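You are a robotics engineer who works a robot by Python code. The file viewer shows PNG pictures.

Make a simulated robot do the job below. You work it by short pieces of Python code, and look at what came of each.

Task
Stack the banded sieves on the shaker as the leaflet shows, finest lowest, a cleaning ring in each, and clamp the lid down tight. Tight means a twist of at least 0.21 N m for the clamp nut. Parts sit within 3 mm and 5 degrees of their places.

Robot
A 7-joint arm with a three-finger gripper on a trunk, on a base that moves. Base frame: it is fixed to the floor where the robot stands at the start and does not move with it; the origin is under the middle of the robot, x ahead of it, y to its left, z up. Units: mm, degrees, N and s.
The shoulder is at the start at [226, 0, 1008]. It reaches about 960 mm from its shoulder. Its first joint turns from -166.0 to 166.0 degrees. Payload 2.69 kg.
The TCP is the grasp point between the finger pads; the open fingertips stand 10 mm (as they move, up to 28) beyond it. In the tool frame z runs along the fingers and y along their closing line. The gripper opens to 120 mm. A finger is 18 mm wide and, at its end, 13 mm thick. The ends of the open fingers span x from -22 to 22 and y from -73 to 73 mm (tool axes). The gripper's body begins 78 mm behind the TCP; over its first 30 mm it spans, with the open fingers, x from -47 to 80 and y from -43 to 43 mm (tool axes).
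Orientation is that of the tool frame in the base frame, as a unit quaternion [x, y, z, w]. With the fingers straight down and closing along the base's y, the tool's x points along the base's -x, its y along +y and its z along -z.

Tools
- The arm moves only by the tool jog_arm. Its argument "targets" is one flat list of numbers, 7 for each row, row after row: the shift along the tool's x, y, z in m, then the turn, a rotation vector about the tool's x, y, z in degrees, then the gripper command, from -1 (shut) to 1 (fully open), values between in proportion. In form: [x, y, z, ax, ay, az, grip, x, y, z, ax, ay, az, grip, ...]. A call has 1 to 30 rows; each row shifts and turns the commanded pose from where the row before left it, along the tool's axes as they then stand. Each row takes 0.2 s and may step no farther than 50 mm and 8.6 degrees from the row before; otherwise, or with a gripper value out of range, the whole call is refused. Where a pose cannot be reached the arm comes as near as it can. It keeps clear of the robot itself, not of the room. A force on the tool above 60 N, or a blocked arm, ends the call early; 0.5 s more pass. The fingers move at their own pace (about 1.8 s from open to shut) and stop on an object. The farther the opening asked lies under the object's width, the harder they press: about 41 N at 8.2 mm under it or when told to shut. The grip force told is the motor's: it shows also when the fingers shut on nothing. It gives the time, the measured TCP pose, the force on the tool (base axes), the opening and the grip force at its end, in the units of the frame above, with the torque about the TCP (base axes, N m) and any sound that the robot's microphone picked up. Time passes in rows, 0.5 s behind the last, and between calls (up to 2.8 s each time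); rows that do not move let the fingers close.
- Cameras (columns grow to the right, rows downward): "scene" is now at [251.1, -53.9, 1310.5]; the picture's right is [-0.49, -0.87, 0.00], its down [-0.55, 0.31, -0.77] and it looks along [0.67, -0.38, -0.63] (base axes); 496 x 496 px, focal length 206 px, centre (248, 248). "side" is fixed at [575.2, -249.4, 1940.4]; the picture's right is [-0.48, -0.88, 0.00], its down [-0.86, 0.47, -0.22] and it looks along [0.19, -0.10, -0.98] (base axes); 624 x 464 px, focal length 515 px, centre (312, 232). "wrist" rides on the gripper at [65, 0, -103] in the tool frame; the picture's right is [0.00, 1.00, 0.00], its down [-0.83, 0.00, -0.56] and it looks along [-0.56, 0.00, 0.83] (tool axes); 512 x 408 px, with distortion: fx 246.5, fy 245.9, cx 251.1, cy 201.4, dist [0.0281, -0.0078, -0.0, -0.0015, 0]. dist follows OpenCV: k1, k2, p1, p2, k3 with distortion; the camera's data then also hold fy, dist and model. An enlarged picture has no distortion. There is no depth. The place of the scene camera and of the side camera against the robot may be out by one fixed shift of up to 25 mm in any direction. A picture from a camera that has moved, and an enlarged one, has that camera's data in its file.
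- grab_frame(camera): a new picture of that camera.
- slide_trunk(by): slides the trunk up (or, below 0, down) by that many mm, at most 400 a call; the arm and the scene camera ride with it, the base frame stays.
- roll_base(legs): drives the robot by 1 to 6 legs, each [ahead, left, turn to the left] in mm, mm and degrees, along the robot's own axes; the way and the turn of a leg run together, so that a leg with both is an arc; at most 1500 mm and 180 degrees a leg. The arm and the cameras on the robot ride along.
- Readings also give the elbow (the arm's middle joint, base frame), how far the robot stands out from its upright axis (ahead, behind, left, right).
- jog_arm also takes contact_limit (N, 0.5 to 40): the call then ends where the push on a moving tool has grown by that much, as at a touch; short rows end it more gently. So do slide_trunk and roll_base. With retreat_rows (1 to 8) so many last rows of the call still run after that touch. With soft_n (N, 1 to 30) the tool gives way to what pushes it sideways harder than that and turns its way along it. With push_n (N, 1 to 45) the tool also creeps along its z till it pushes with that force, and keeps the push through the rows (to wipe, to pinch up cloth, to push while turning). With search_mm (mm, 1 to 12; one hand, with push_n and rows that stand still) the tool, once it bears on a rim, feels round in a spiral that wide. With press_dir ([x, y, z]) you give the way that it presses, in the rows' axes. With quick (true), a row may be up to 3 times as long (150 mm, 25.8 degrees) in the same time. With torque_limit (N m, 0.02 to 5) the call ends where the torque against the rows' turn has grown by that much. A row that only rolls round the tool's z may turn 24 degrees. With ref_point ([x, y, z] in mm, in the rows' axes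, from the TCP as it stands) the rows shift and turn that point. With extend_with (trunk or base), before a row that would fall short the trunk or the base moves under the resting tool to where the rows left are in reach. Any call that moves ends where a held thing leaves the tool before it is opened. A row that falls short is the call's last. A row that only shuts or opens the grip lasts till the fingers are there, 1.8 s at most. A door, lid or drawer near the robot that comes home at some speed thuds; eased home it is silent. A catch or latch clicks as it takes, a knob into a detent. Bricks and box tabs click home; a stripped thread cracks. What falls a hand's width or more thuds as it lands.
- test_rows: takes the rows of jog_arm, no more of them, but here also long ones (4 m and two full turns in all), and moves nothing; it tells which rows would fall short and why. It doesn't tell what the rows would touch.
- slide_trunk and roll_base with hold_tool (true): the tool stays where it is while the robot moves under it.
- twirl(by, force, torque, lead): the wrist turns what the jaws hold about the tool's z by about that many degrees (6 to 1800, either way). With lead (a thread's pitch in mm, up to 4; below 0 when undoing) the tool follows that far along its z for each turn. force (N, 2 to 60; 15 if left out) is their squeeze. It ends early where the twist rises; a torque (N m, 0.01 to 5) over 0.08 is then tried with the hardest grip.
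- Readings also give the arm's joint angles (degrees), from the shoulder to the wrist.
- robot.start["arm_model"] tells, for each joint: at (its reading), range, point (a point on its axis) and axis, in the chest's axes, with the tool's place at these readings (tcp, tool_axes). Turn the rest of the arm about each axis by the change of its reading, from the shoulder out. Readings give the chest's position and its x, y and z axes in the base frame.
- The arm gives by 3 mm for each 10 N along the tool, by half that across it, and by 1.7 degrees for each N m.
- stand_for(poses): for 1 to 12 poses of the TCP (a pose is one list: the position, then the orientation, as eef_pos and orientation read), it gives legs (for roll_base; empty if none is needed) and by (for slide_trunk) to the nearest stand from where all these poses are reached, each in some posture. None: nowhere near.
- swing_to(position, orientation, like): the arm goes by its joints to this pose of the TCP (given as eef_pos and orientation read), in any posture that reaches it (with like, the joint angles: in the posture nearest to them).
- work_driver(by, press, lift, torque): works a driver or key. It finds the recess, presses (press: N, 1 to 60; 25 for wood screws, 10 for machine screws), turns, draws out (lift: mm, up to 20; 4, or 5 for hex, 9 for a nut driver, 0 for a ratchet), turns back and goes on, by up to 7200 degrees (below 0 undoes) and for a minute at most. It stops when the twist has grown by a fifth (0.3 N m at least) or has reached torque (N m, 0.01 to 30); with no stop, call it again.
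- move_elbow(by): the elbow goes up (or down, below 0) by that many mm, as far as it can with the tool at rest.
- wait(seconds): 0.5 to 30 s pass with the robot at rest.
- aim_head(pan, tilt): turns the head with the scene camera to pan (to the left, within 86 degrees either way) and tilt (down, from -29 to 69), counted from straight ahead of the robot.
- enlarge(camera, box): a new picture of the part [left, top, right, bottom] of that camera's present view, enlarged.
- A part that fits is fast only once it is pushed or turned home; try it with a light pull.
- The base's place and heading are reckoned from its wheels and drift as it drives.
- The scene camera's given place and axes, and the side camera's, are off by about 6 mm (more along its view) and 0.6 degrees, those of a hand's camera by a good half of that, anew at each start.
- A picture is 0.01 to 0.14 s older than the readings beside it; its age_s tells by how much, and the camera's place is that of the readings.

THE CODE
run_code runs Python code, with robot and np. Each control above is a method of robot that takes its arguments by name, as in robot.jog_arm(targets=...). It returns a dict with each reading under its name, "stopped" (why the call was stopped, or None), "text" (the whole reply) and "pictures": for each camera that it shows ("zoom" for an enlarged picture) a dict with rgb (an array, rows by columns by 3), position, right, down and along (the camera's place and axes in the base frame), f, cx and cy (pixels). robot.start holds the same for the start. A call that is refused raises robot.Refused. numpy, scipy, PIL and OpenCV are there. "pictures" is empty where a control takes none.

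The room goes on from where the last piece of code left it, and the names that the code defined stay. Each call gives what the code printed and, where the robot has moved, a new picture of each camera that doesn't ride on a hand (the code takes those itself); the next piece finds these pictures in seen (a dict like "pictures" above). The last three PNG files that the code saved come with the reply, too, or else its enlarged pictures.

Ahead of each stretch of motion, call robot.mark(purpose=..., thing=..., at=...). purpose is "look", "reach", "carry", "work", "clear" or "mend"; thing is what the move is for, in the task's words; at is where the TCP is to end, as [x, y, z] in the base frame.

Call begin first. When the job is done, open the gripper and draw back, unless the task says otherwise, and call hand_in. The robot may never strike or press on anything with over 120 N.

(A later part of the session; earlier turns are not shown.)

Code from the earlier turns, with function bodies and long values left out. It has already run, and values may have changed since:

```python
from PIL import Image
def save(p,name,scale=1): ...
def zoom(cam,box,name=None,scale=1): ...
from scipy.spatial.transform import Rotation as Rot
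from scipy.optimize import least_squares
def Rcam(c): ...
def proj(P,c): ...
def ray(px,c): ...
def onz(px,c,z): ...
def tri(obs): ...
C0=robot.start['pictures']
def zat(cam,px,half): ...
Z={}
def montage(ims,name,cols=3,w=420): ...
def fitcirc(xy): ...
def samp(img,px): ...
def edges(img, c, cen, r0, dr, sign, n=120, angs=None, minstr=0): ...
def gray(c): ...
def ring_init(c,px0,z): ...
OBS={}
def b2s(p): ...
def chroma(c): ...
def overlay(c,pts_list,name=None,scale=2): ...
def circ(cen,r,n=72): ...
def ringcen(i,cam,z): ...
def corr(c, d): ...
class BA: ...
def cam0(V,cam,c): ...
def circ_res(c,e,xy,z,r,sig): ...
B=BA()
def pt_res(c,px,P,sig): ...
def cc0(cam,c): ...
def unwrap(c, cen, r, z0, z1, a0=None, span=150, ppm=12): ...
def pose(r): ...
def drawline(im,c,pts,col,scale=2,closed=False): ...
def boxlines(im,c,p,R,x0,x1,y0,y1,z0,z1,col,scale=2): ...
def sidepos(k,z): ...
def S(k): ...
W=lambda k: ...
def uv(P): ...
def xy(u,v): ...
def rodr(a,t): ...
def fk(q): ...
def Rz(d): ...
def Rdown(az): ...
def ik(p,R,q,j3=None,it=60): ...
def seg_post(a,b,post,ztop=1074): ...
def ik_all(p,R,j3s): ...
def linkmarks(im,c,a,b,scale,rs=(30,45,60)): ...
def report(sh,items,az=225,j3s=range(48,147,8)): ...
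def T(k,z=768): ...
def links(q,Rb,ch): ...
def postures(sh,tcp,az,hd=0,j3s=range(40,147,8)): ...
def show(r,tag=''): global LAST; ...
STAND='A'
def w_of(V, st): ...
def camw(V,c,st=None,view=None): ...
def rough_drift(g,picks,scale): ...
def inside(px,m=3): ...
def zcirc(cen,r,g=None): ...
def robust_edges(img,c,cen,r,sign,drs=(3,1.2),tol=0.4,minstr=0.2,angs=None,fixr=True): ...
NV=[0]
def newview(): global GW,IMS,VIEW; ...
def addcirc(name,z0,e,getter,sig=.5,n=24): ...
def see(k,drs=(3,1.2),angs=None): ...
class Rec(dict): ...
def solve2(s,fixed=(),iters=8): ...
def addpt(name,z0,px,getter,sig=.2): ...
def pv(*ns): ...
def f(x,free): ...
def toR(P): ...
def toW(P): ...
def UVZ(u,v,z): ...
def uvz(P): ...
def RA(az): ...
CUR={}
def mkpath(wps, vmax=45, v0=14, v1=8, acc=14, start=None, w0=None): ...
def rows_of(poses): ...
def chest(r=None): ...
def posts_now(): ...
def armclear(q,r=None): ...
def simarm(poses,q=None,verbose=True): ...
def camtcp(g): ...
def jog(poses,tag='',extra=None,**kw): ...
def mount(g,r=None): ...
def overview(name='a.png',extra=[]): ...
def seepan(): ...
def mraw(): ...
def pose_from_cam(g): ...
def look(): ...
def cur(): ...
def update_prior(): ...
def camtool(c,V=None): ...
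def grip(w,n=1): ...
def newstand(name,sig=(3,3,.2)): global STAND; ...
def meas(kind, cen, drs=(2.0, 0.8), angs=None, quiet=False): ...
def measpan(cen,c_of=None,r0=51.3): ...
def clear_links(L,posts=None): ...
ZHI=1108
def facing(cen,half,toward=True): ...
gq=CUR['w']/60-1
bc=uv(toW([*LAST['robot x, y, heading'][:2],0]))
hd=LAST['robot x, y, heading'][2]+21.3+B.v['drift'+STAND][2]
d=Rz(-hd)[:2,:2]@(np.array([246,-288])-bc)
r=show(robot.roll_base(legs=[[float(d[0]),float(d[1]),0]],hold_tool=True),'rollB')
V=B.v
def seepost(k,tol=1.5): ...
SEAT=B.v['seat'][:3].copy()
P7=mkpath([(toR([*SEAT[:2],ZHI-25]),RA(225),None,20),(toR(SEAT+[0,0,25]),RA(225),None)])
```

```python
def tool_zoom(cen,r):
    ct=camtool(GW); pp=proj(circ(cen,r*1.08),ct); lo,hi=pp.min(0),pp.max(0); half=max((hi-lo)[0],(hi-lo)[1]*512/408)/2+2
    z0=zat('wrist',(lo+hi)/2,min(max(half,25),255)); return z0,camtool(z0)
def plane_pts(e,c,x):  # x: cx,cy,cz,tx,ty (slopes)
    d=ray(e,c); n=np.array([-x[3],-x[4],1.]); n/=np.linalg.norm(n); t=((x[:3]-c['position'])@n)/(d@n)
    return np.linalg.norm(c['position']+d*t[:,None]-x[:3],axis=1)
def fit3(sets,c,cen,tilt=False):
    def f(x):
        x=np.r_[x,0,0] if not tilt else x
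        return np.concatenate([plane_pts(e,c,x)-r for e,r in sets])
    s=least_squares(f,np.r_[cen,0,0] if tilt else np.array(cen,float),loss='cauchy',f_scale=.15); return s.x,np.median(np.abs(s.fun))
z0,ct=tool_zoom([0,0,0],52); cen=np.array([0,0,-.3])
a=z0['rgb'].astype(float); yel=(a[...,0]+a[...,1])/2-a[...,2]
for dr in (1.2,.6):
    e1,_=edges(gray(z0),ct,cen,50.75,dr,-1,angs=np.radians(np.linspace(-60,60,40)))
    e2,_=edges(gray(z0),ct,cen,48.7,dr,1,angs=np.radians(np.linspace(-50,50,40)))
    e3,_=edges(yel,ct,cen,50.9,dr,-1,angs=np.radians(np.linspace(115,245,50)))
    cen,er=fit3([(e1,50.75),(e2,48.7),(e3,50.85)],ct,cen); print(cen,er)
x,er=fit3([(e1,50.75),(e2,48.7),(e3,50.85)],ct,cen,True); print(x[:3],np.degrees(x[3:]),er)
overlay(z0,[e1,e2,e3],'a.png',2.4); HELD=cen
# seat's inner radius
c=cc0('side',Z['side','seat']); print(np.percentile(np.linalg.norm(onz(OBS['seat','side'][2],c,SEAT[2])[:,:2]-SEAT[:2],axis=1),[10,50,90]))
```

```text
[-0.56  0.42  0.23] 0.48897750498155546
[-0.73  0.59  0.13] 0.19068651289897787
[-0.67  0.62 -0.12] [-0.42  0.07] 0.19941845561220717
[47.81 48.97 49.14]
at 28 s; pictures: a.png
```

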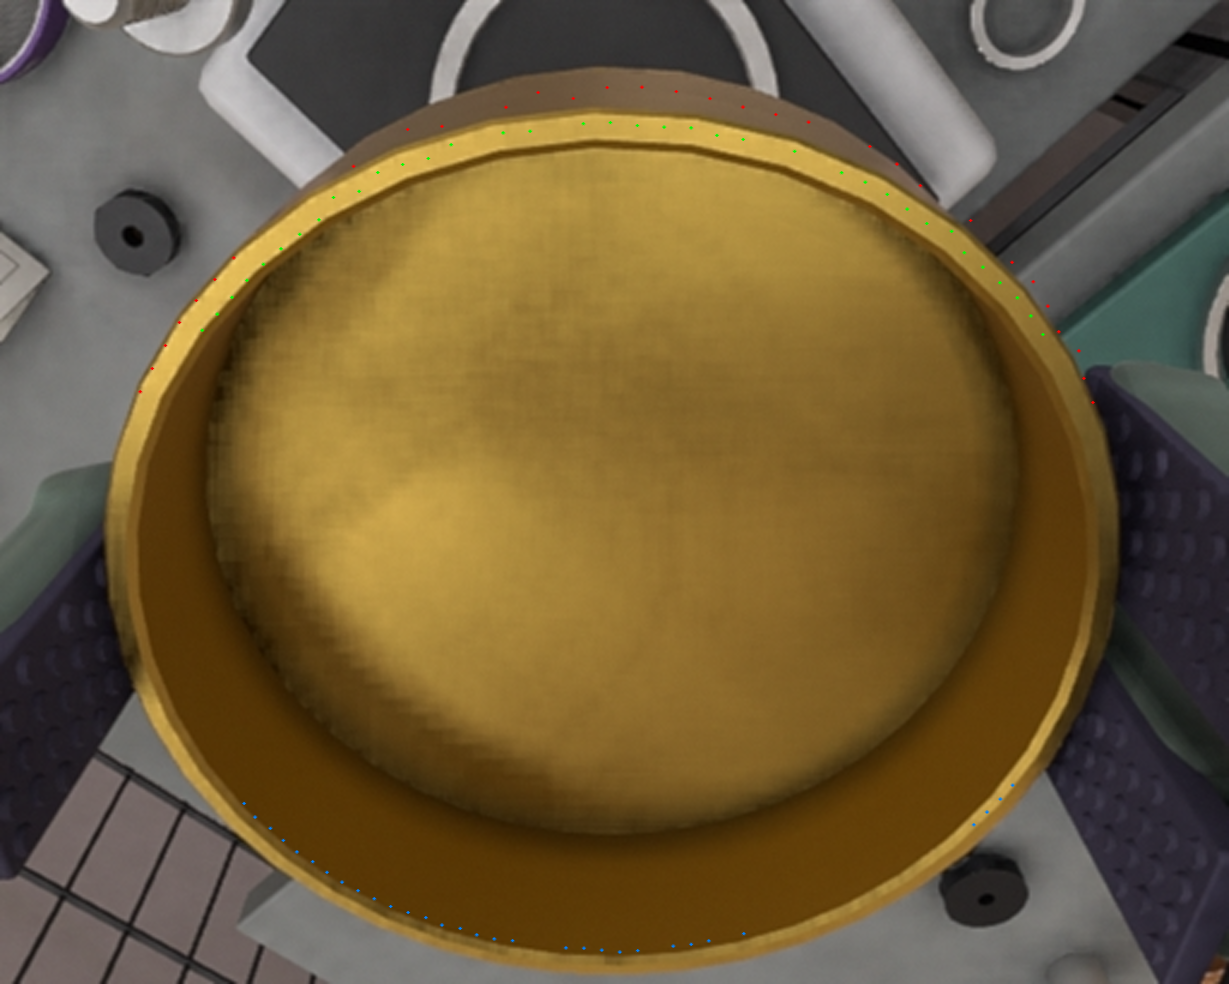

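```python
cen=np.array([-2.5,-.3,-.3])
for dr in (1.0,.6):
    e1,_=edges(gray(z0),ct,cen,50.75,dr,-1,angs=np.radians(np.linspace(-60,60,40)))
    e2,_=edges(gray(z0),ct,cen,48.7,dr,1,angs=np.radians(np.linspace(-50,50,40)))
    e3,_=edges(yel,ct,cen,50.9,dr,-1,angs=np.radians(np.linspace(115,245,50)))
    cen,er=fit3([(e1,50.75),(e2,48.7),(e3,50.85)],ct,cen); print(cen,er)
x,er=fit3([(e1,50.75),(e2,48.7),(e3,50.85)],ct,cen,True); print(x[:3],np.degrees(x[3:]),er)
overlay(z0,[e1,e2,e3],'a.png',2.4); HELD=cen
print(camtool(GW)['position'])
```

```text
[-1.71 -0.28 -1.6 ] 0.07419982899536848
[-1.66 -0.21 -1.99] 0.04524959783619309
[-1.64 -0.13 -2.1 ] [-0.13  0.16] 0.03886286929600047
[ 63.28  -0.92 -96.34]
at 28 s; pictures: a.png
```

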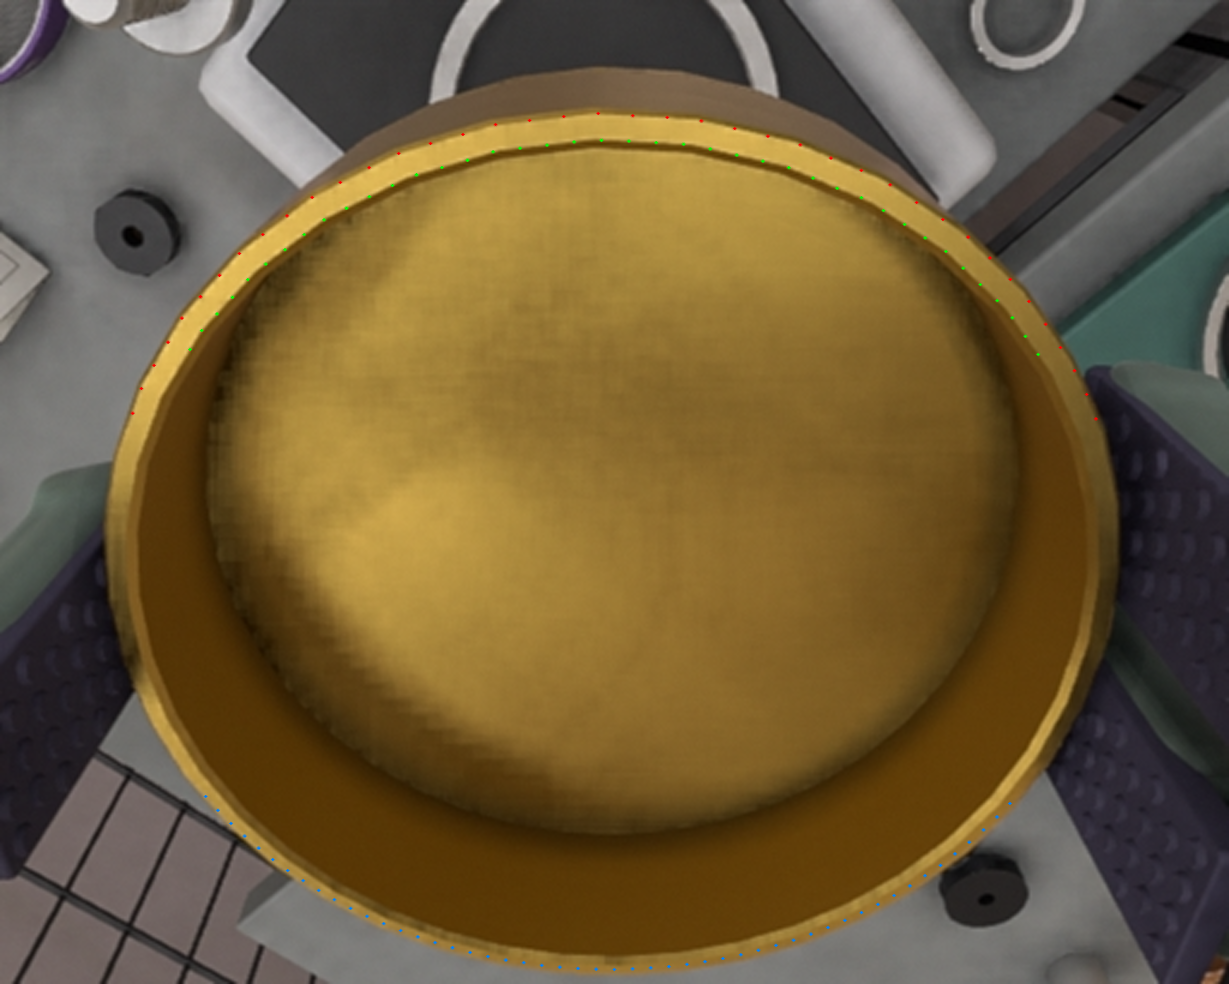

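```python
Rt=RA(225)
def tcp_for(Pw,Rt,held): return toR(Pw)-Rt@held
goal=tcp_for(SEAT+[0,0,25+11],Rt,HELD)
robot.mark(purpose='carry',thing='pan',at=tcp_for(SEAT+[0,0,25],Rt,HELD).round(1).tolist())
P7=mkpath([(np.r_[goal[:2],ZHI-20],Rt,None,15),(goal,Rt,None)],vmax=36,v0=10,v1=6,acc=10)
r=jog(P7,'downPan'); look(); print('cam-tcp err',cur()[0]-goal, np.degrees(Rot.from_matrix(cur()[1]@Rt.T).as_rotvec())); overview()
s2,_,_=meas('seat',SEAT,angs=facing(SEAT,35)); save(zat('wrist',(256,90),110),'b.png',2)
```

```text
downPan stop: None | t 30.3 tcp [ 878.7 -208.   853.2] uv [894.23 125.4 ] az 224.4 tilt [-0.16  0.2 ] 
  F [-0.7, -0.1, -0.9] T [-0.03, 0.03, 0.0] w 101.1 gf 15.9 
  q [-83.0, 98.5, 81.4, 122.1, 78.3, 92.8, 95.4] elbow [599. 330.] 1067.6 chest [384.9, -167.5, 1007.9] base [271.9, -122.9, -21.5]
  err [-0.9 -0.3 -1.5] [ 0.2   0.16 -0.16] rows 12 armclear 22
  >> joints allow a turn about the tool's z of: [80.0, -140.0]
mount [  63.34    0.53 -103.03] [  64.18    0.46 -101.43] [-0.03  0.02 -0.03]
cam-tcp err [-0.56 -0.24 -0.65] [ 0.27  0.05 -0.2 ]
seat off [-0.77 -1.07] r 55.45 dz -1.27 n 80
at 30 s; pictures: scene, side, a.png, b.png
```

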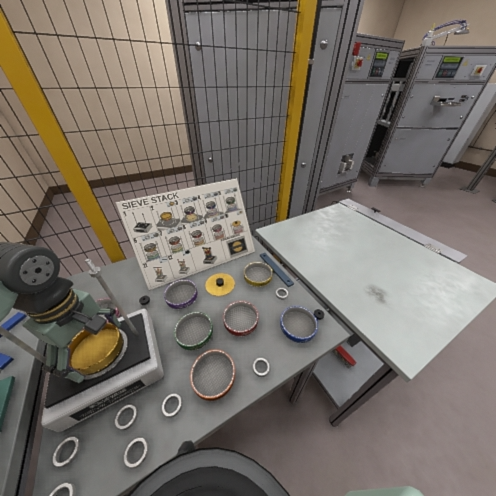

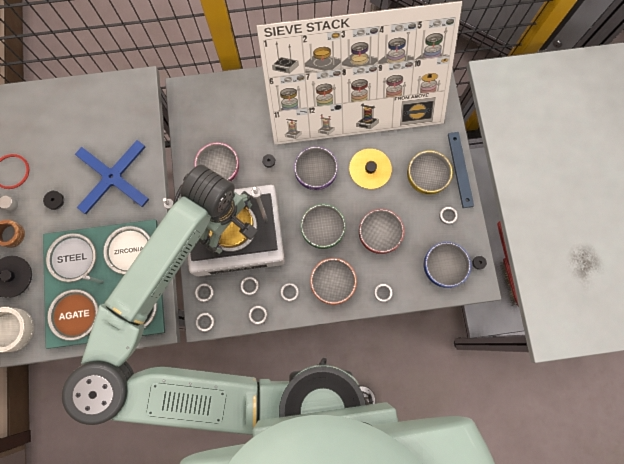

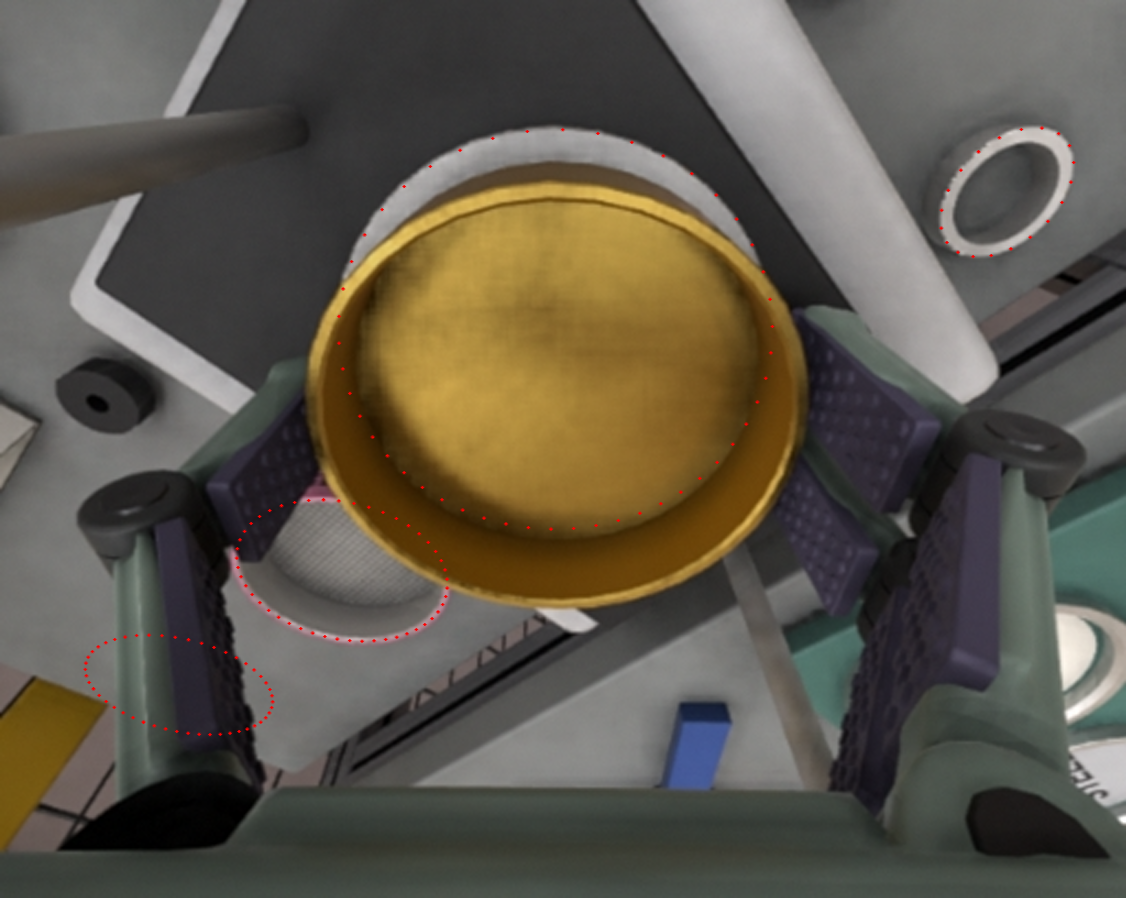

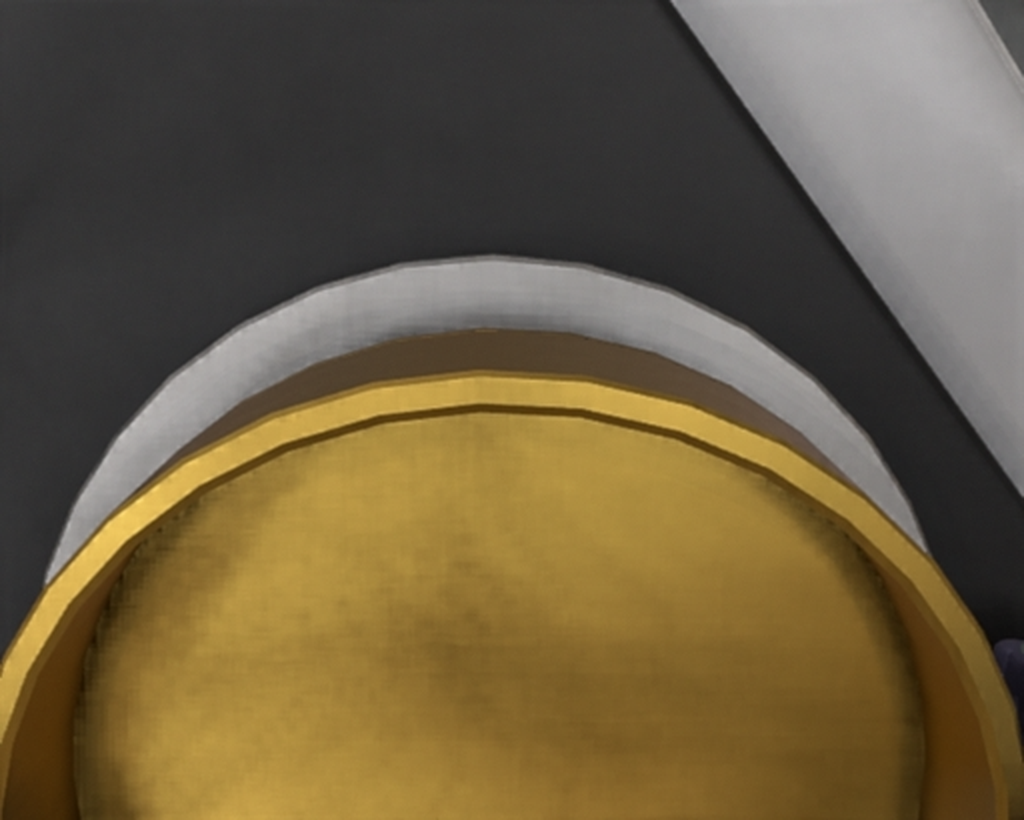

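```python
IMS=[]
z0=zat('wrist',(252,95),105); c=camw(B.v,z0)
e,_=edges(gray(z0),c,SEAT,56.3,1.2,-1,angs=facing(SEAT,55))
P=onz(e,c,SEAT[2])[:,:2]
for r_ in (56.0,56.3,56.5):
    s=least_squares(lambda x:np.linalg.norm(P-x,axis=1)-r_,SEAT[:2],loss='cauchy',f_scale=.15); print(r_,s.x-SEAT[:2],np.median(np.abs(s.fun)))
print(fitcirc(P)[0]-SEAT[:2],fitcirc(P)[1])
overlay(z0,[e],'a.png',2.4)
meas('ring',np.r_[B.v['ring0'],B.v['zr'][0]])
p,R=cur(); print('pan centre - seat',toW(p+R@HELD)-SEAT)
```

```text
56.0 [-0.02 -0.65] 0.11115876797626001
56.3 [ 0.31 -0.53] 0.11117510598549885
56.5 [ 0.53 -0.49] 0.1191059114723636
[-0.48 -0.84] 55.5888229635609
ring off [-0.03 -0.51] r 20.02 dz 0.52 n 107
pan centre - seat [-0.56 -0.26 35.35]
at 30 s; pictures: a.png
```

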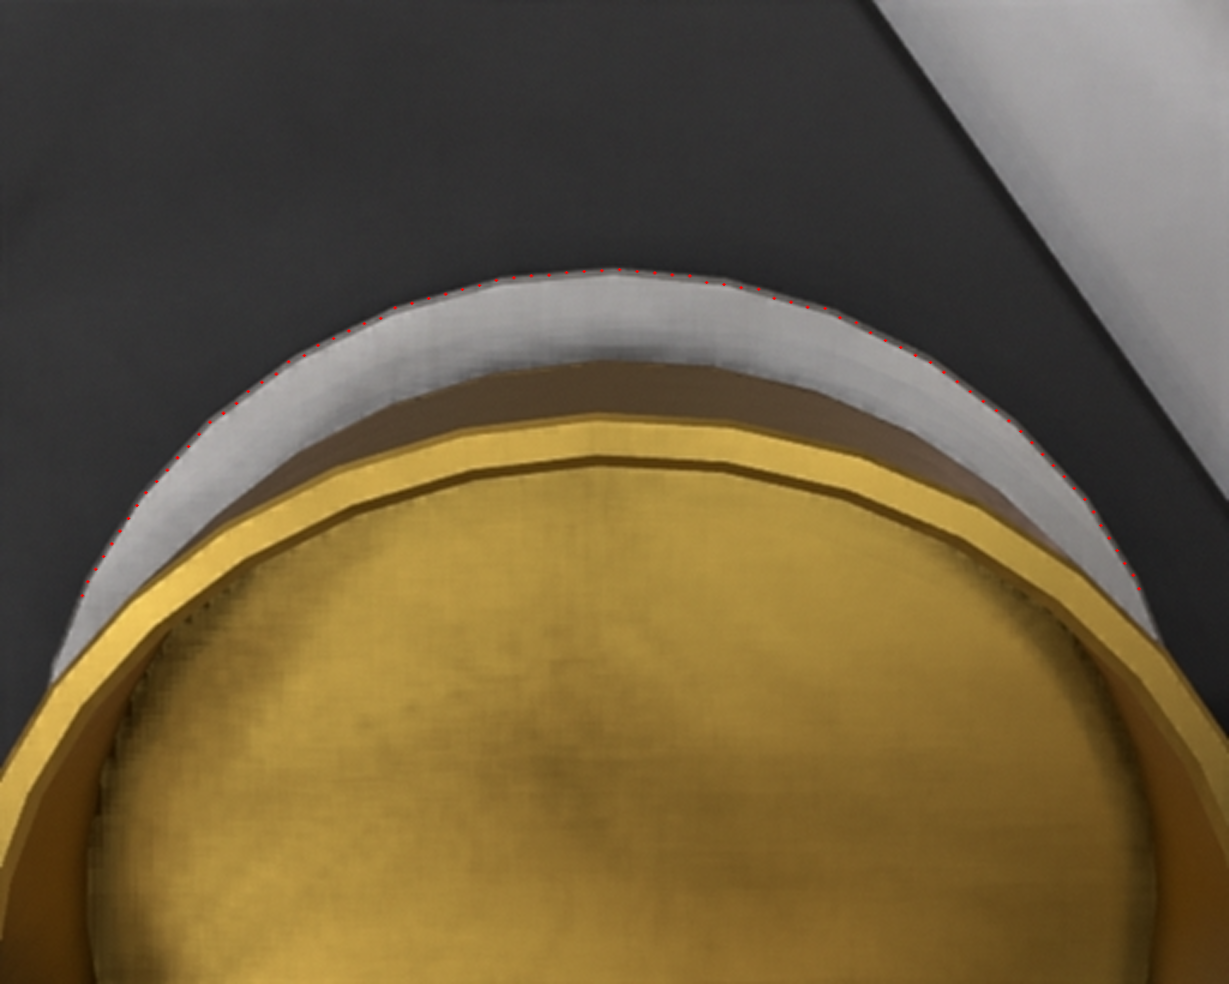

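```python
TGT=SEAT+[0.05,-0.55,0]
def setdown(top,over=2.5,limit=4,tag='set',Rt=None,held=None,first=3):
    # top: world place of the held reference point when seated
    held=HELD if held is None else held; p,R=cur(); Rt=R if Rt is None else Rt
    g=tcp_for(top,Rt,held); w=CUR['w']
    zs=np.r_[p[2]-first,np.arange(p[2]-first-2.5,g[2]-over,-2.5),g[2]-over]
    poses=[(p,R,w)]+[(np.r_[g[:2],z],Rt,w) for z in zs]
    r=jog(poses,tag,contact_limit=limit); look(); p,R=cur(); print('held - target',(toW(p+R@held)-top).round(2)); return r
r=setdown(TGT+[0,0,25],Rt=RA(225))
save(zat('wrist',(252,150),150),'a.png',2.2); save(zat('scene',(95,350),45),'b.png',2)
```

```text
set stop: stopped in row 5: the force on the tool changed by as much as was asked; the commanded pose now lies on the row's line, as far along as the tool got | t 31.9 tcp [ 879.  -207.2  844.5] uv [894.22 126.25] az 224.8 tilt [ 0.16 -0.2 ] 
  F [0.0, -1.4, 3.0] T [0.23, 0.16, 0.0] w 101.1 gf 16.4 
  q [-83.3, 97.7, 82.5, 122.6, 79.6, 91.8, 94.9] elbow [600. 330.] 1058.8 chest [384.8, -167.5, 1007.9] base [271.9, -122.9, -21.5]
  err [-0.6  1.   3.3] [-0.2  -0.16  0.31] rows 5 armclear 19
  >> joints allow a turn about the tool's z of: [70.0, -170.0]
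  >> stopped in row 5: the force on the tool changed by as much as was asked; the commanded pose now lies on the row's line, as far along as the tool got
mount [  63.53   -1.07 -102.77] [  64.14   -0.46 -102.36] [-0.05 -0.09 -0.14]
held - target [-0.03 -0.48  1.23]
at 32 s; pictures: scene, side, a.png, b.png
```

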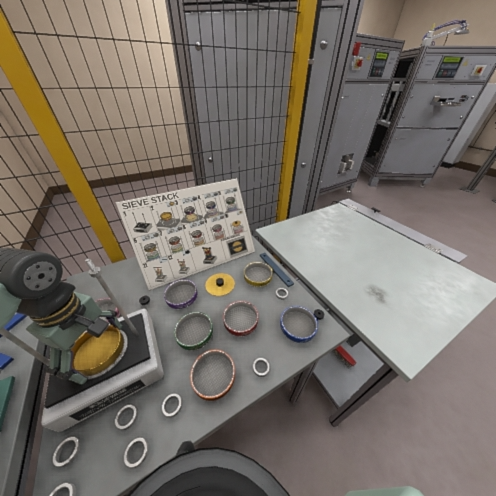

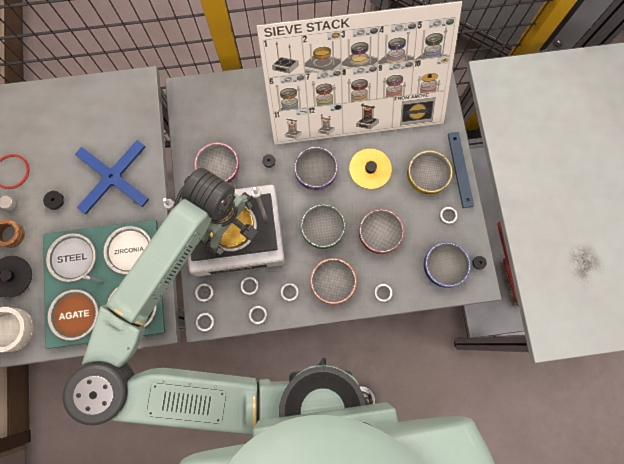

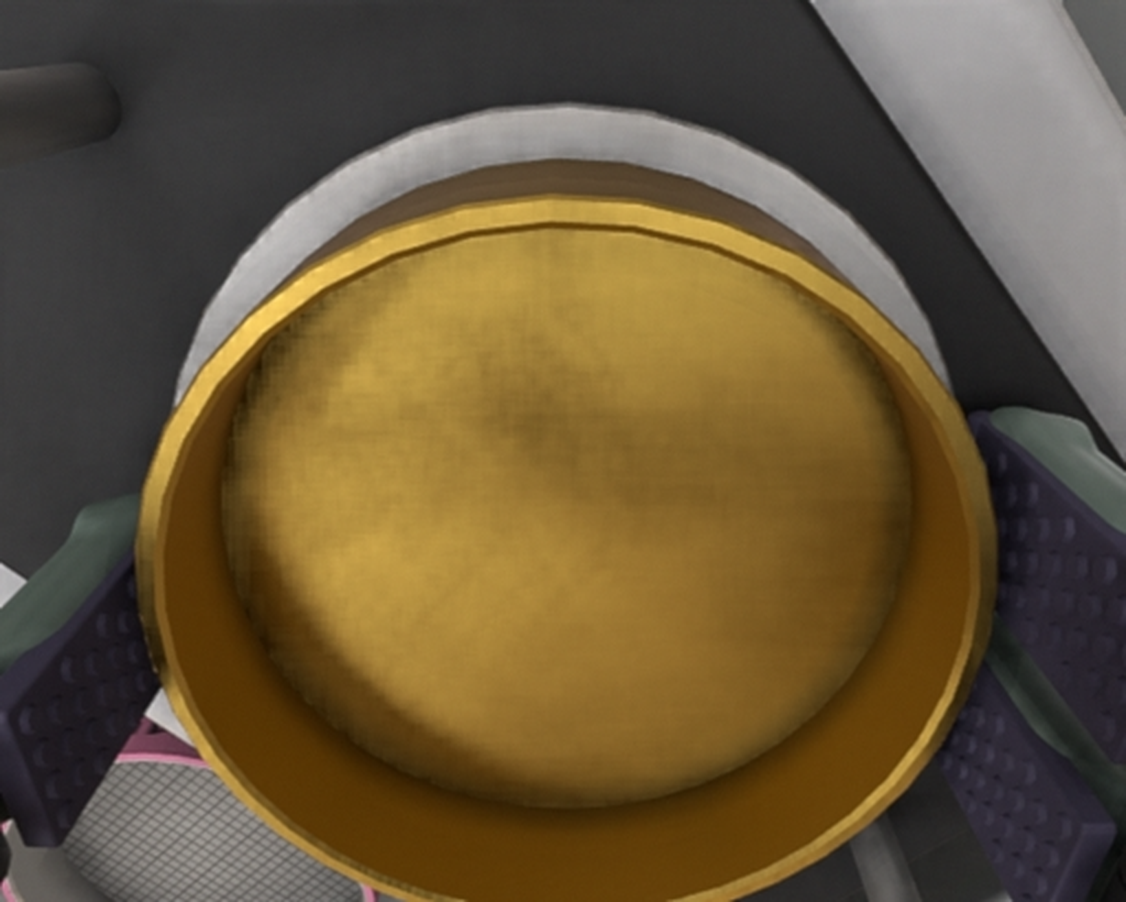

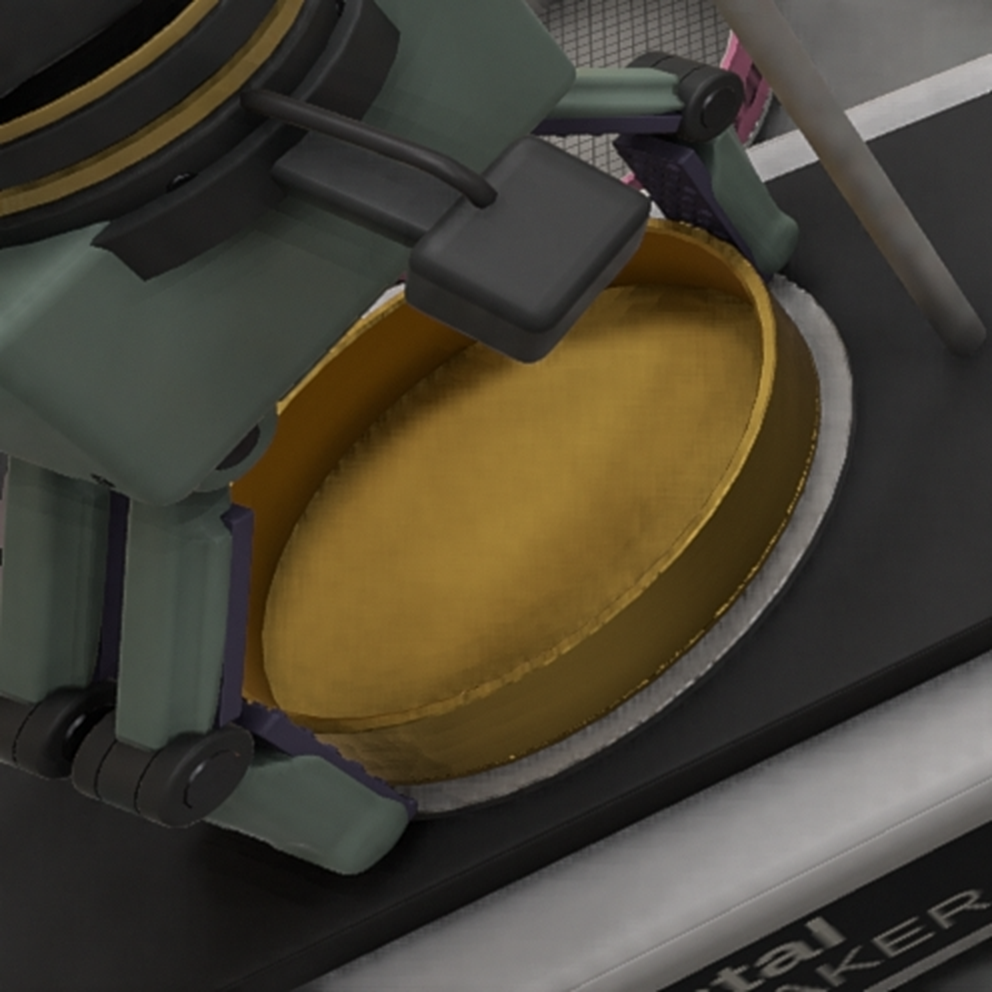

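```python
ZUP=1097
def release_up(w,ztop,tag='up',Rt=None):
    p,R=cur(); Rt=R if Rt is None else Rt
    P=mkpath([(np.r_[p[:2],ztop],Rt,w)],v0=8,v1=14,w0=w)
    rows=grip(w)+rows_of(P); r=robot.jog_arm(targets=rows); CUR['w']=w; show(r,tag); return r
robot.mark(purpose='clear',thing='pan',at=toR([*SEAT[:2],ZUP]).round(1).tolist())
r=release_up(115,ZUP); look()
def rimfit_pan(cen):
    cen=np.array(cen,float); z0=zcirc(cen,58); c=camw(B.v,z0); a=z0['rgb'].astype(float); yel=(a[...,0]+a[...,1])/2-a[...,2]
    for dr in (1.2,.6):
        e1,_=edges(gray(z0),c,cen,50.75,dr,-1,angs=facing(cen,180)); e2,_=edges(gray(z0),c,cen,48.7,dr,1,angs=facing(cen,180))
        cen,er=fit3([(e1,50.75),(e2,48.7)],c,cen)
    x,_=fit3([(e1,50.75),(e2,48.7)],c,cen,True); print('pan rim',cen-SEAT,er,'tilt',np.degrees(x[3:])); overlay(z0,[e1,e2],'a.png',2.2); return cen
TOP=rimfit_pan(SEAT+[0,0,25.5]); meas('seat',SEAT,angs=facing(SEAT,100)); save(zat('scene',(95,350),45),'b.png',2)
```

```text
up stop: None | t 35.0 tcp [ 880.6 -209.7 1096.4] uv [896.62 124.5 ] az 224.8 tilt [ 0.16 -0.2 ] 
  F [0.0, -0.6, 0.4] T [-0.03, 0.02, -0.02] w 114.8 gf 0.0 
  q [-78.3, 114.4, 58.7, 100.2, 57.8, 112.8, 99.4] elbow [615. 291.] 1170.6 chest [383.7, -167.2, 1007.1] base [271.9, -122.9, -21.5]
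mount [  64.08    1.68 -102.28] [  62.69    0.57 -102.93] [-0.06 -0.17  0.06]
pan rim [-0.95  0.73 26.1 ] 0.06354258986657513 tilt [0.45 0.37]
seat off [-1.24  0.13] r 55.83 dz -1.04 n 80
at 35 s; pictures: scene, side, a.png, b.png
```

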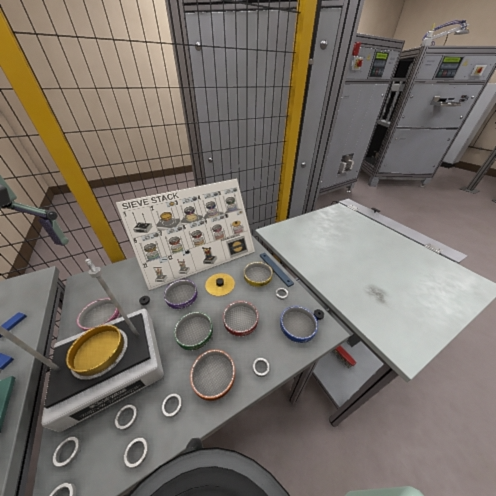

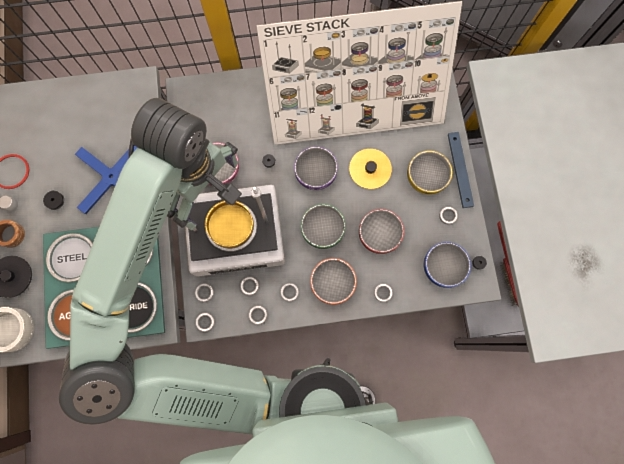

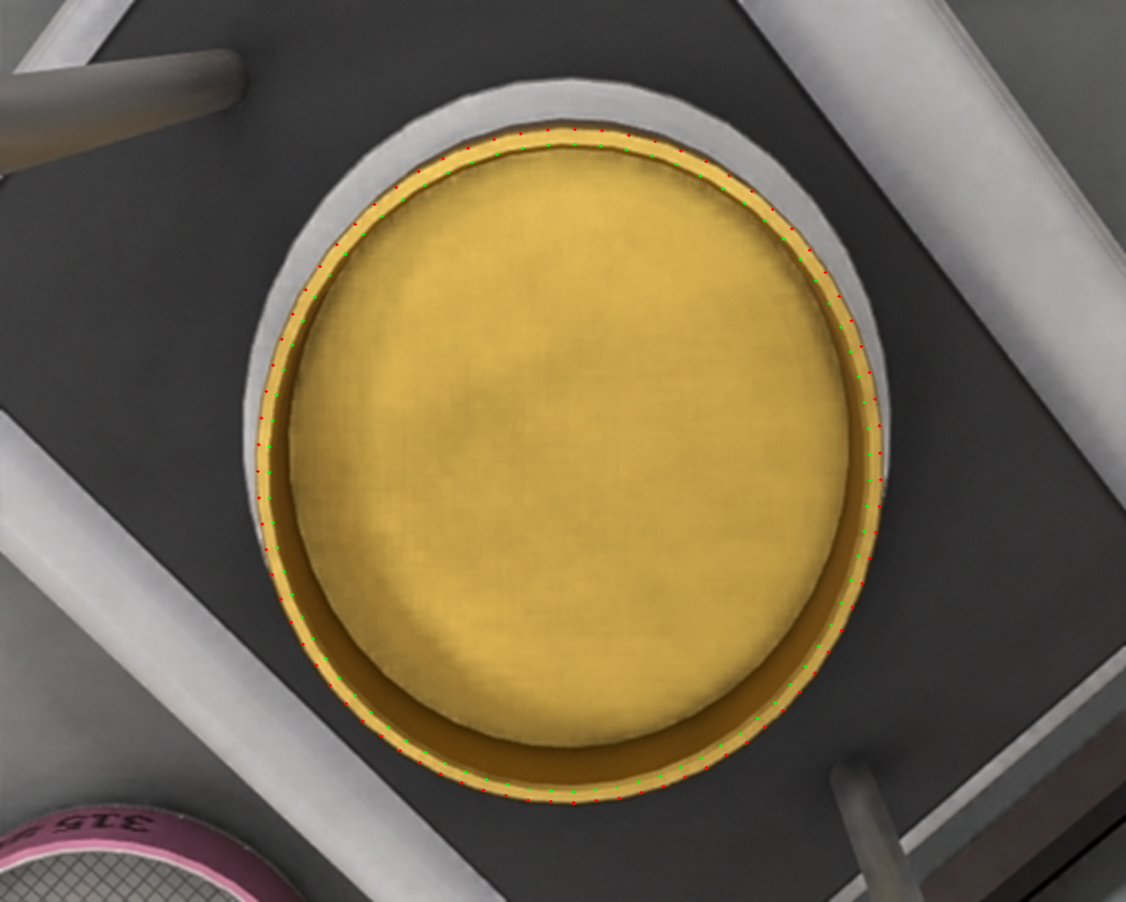

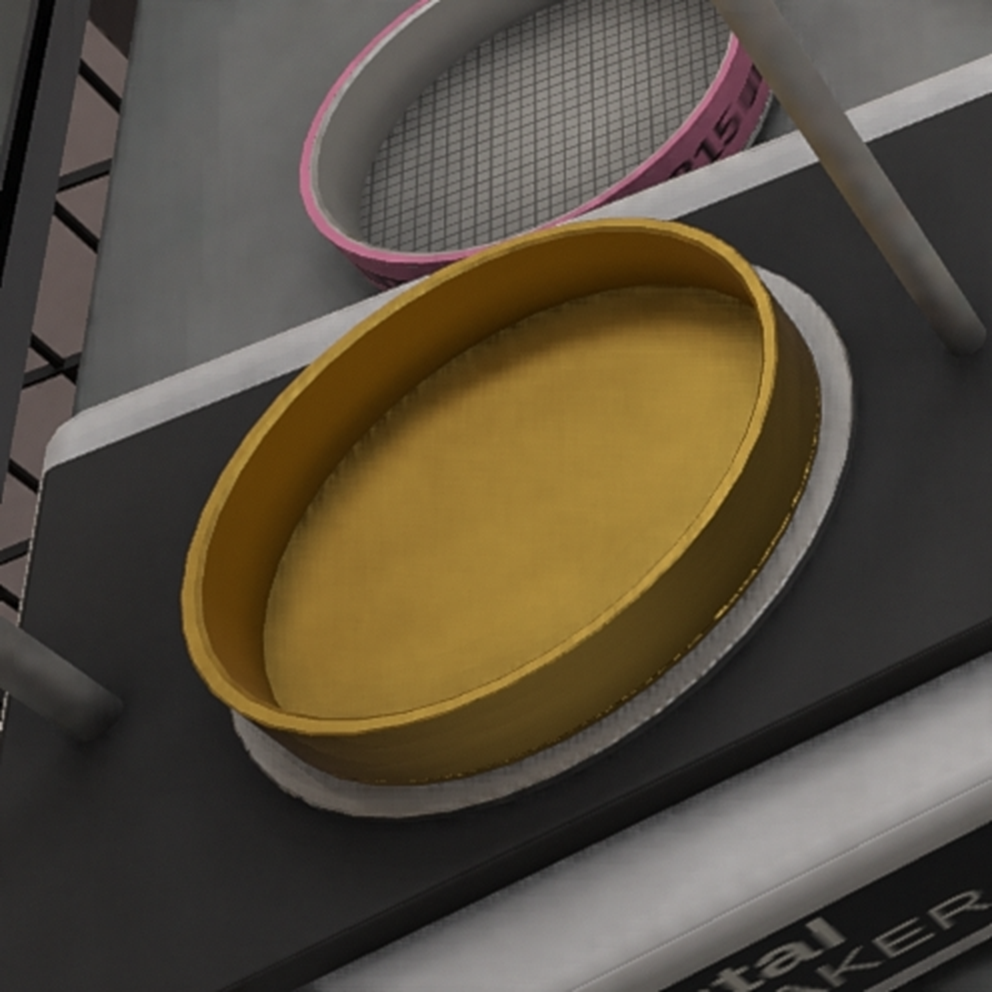

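```python
def side_zoom(cen,r):
    cs=cc0('side',C0['side']); pp=proj(circ(cen,r*1.15),cs); z0=zat('side',pp.mean(0),max(np.ptp(pp[:,1])*624/464/2,12)); return z0,cc0('side',z0)
z0,c=side_zoom(SEAT+[0,0,20],58); cen=SEAT+[0,0,26.]
for dr in (1.2,.6):
    e1,_=edges(gray(z0),c,cen,50.75,dr,-1); e2,_=edges(gray(z0),c,cen,48.7,dr,1)
    cen[:2]=(fitcirc(onz(e1,c,cen[2])[:,:2])[0]+fitcirc(onz(e2,c,cen[2])[:,:2])[0])/2
print('pan - seat (side cam)',cen-SEAT); TOP=cen.copy()
for n in list(B.pri):
    if n.startswith('view'): B.pri[n]=(np.zeros(6),np.array([.5,.5,.5,.06,.06,.06]))
def newview():
    global GW,VIEW,IMS
    GW=robot.grab_frame(camera='wrist')['pictures']['wrist']; NV[0]+=1; VIEW='view%d'%NV[0]; IMS=[]
    B.var(VIEW,np.zeros(6),[.5,.5,.5,.06,.06,.06]); return GW
bc=uv(toW([*LAST['robot x, y, heading'][:2],0])); hd=LAST['robot x, y, heading'][2]+21.3+B.v['drift'+STAND][2]; print(bc,hd)
d=Rz(-hd)[:2,:2]@(np.array([250,-284])-bc); print(d)
robot.mark(purpose='reach',thing='cleaning ring',at=toR([*B.v['ring4'],772]).round(1).tolist())
r=show(robot.roll_base(legs=[[float(d[0]),float(d[1]),0]]),'rollB2')
newstand('B2',(15,15,1)); look(); overview()
```

```text
pan - seat (side cam) [ 0.16  0.47 26.  ]
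[312.23 -16.19] 0.2671026590820133
[ -63.48 -267.51]
rollB2 stop: None | t 37.8 tcp [ 727.7 -431.9 1097.2] uv [ 834.88 -138.06] az 224.8 tilt [ 0.16 -0.2 ] 
  F [0.6, -0.3, 0.4] T [-0.01, 0.02, 0.01] w 114.8 gf 0.1 
  q [-78.3, 114.5, 58.8, 100.1, 57.9, 112.8, 99.4] elbow [554.  27.] 1173.9 chest [232.1, -389.0, 1008.8] base [117.6, -344.0, -21.5]
mount [  64.5     1.2  -102.38] [  64.98    0.65 -102.17] [-0.05 -0.15 -0.13]
at 38 s; pictures: scene, side, a.png
```

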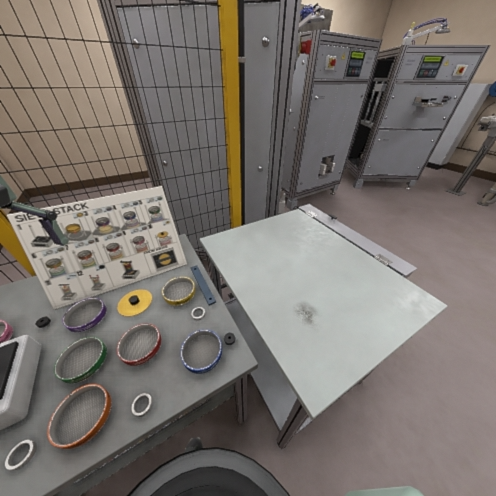

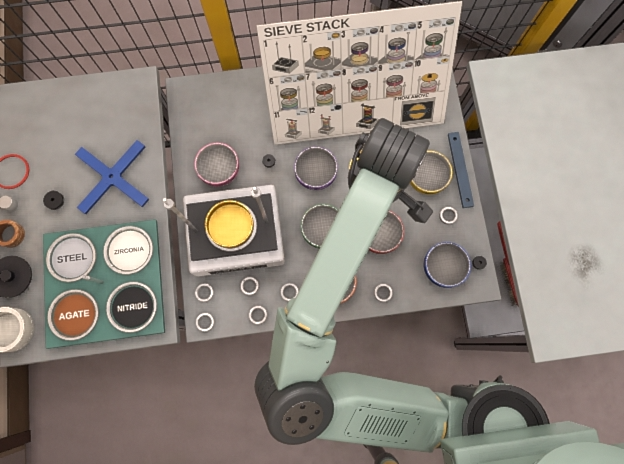

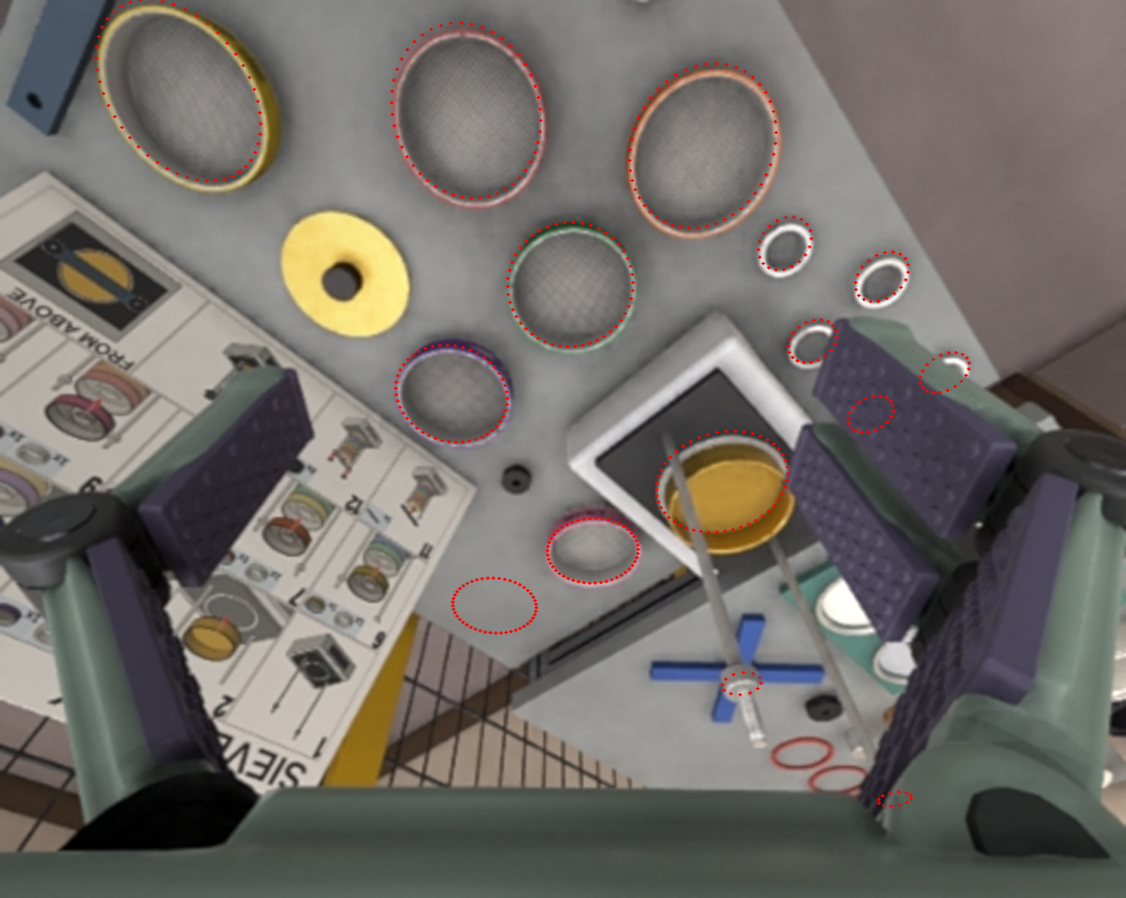

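```python
V=B.v; ZS=V['zs'][0]; ZR=V['zr'][0]
rough_drift(GW,[([*V['yellow'],ZS],(180,97)),([*V['red'],ZS],(470,120)),([*V['orange'],ZS],(704,155)),([*V['ring3'],ZR],(882,283)),([*V['pink'],ZS],(593,551))],2.2)
for k in ['yellow','red','orange','green','purple','pink','ring3','ring4']: see(k)
update_prior(); print(solve2(B,fixed=['drift0'])); pv('wrist','driftB2','zs','zr','seat',VIEW)
V=B.v; ZS=V['zs'][0]; ZR=V['zr'][0]; ZT=ZS-29
CA,ch=chest(); print('shoulder',uvz(toW(CA@[100,0,0]+ch)))
# mesh floor height of a sieve
z0=zcirc([*V['purple'],ZS],52); c=camw(V,z0); im=overlay(z0,[],scale=2.2)
for dz,col in ((-25,(255,0,0)),(-22,(0,255,0)),(-19,(0,0,255))): drawline(im,c,circ([*V['purple'],ZS+dz],48),col,2.2,True)
Image.fromarray(im).save('a.png')
RING=np.r_[V['ring4'],ZR]
P8=mkpath([(toR([*RING[:2],ZR+170]),None,None,(150,80)),(toR(RING+[0,0,52]),RA(225),62)])
_=simarm(P8)
```

```text
[ 13.72 -12.41   0.84] [ 1.42 -0.07 -0.43 -0.39 -0.36  0.13 -0.32 -0.89 -0.68  0.98]
yellow off [4.95 1.87] r 49.72 n 120
red off [3.82 1.98] r 49.83 n 120
orange off [2.88 2.1 ] r 49.77 n 120
green off [3.28 2.61] r 49.83 n 120
purple off [3.64 3.29] r 49.76 n 120
pink off [2.11 3.82] r 49.35 n 120
ring3 off [1.71 1.96] r 20.02 n 120
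ring4 off [2.31 1.97] r 20.02 n 120
154.25419034518225
wrist [-1.42 -3.14  5.11 -0.29 -0.21 -0.23] [0.62 1.01 1.2  0.02 0.07 0.1 ]
driftB2 [ 10.4  -11.66   0.51] [0.83 1.05 0.06]
zs [766.45] [1.42]
zr [749.33] [1.44]
seat [ 895.07 -207.79  820.78   55.98] [1.01 1.01 1.4  0.09]
view12 [ 0.   -0.31  0.45 -0.09  0.04  0.03] [0.5  0.43 0.34 0.03 0.05 0.05]
shoulder [ 471.47 -283.72 1008.8 ]
[ 846. -140. 1097.] [-78. 114.  59. 100.  58. 113.  99.] [ 565.   24. 1174.] 246
[ 842. -131. 1088.] [-80. 113.  59. 102.  58. 112. 100.] [ 557.   30. 1167.] 242
[ 833. -116. 1071.] [-82. 111.  59. 104.  60. 112. 101.] [ 543.   40. 1154.] 233
[ 821.  -94. 1047.] [-86. 108.  60. 108.  62. 111. 103.] [ 523.   51. 1135.] 219
[ 805.  -66. 1016.] [-91. 104.  61. 111.  66. 111. 107.] [ 497.   63. 1110.] 199
[790. -39. 984.] [-95. 100.  63. 114.  69. 110. 110.] [ 472.   70. 1084.] 173
[776. -14. 950.] [-99.  96.  66. 116.  74. 109. 114.] [ 449.   74. 1059.] 149
[765.   6. 912.] [-102.   92.   69.  117.   78.  107.  118.] [ 428.   75. 1033.] 130
[758.  19. 876.] [-104.   89.   73.  118.   83.  105.  120.] [ 415.   73. 1011.] 120
[755.  24. 846.] [-105.   86.   76.  119.   86.  104.  121.] [408.  72. 994.] 115
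[755.  24. 824.] [-106.   85.   79.  120.   89.  102.  122.] [405.  71. 982.] 111
[755.  24. 809.] [-106.   84.   81.  120.   91.  101.  122.] [403.  70. 975.] 110
[755.  24. 801.] [-106.   83.   82.  120.   92.  101.  122.] [403.  69. 971.] 110
at 38 s; pictures: a.png
```

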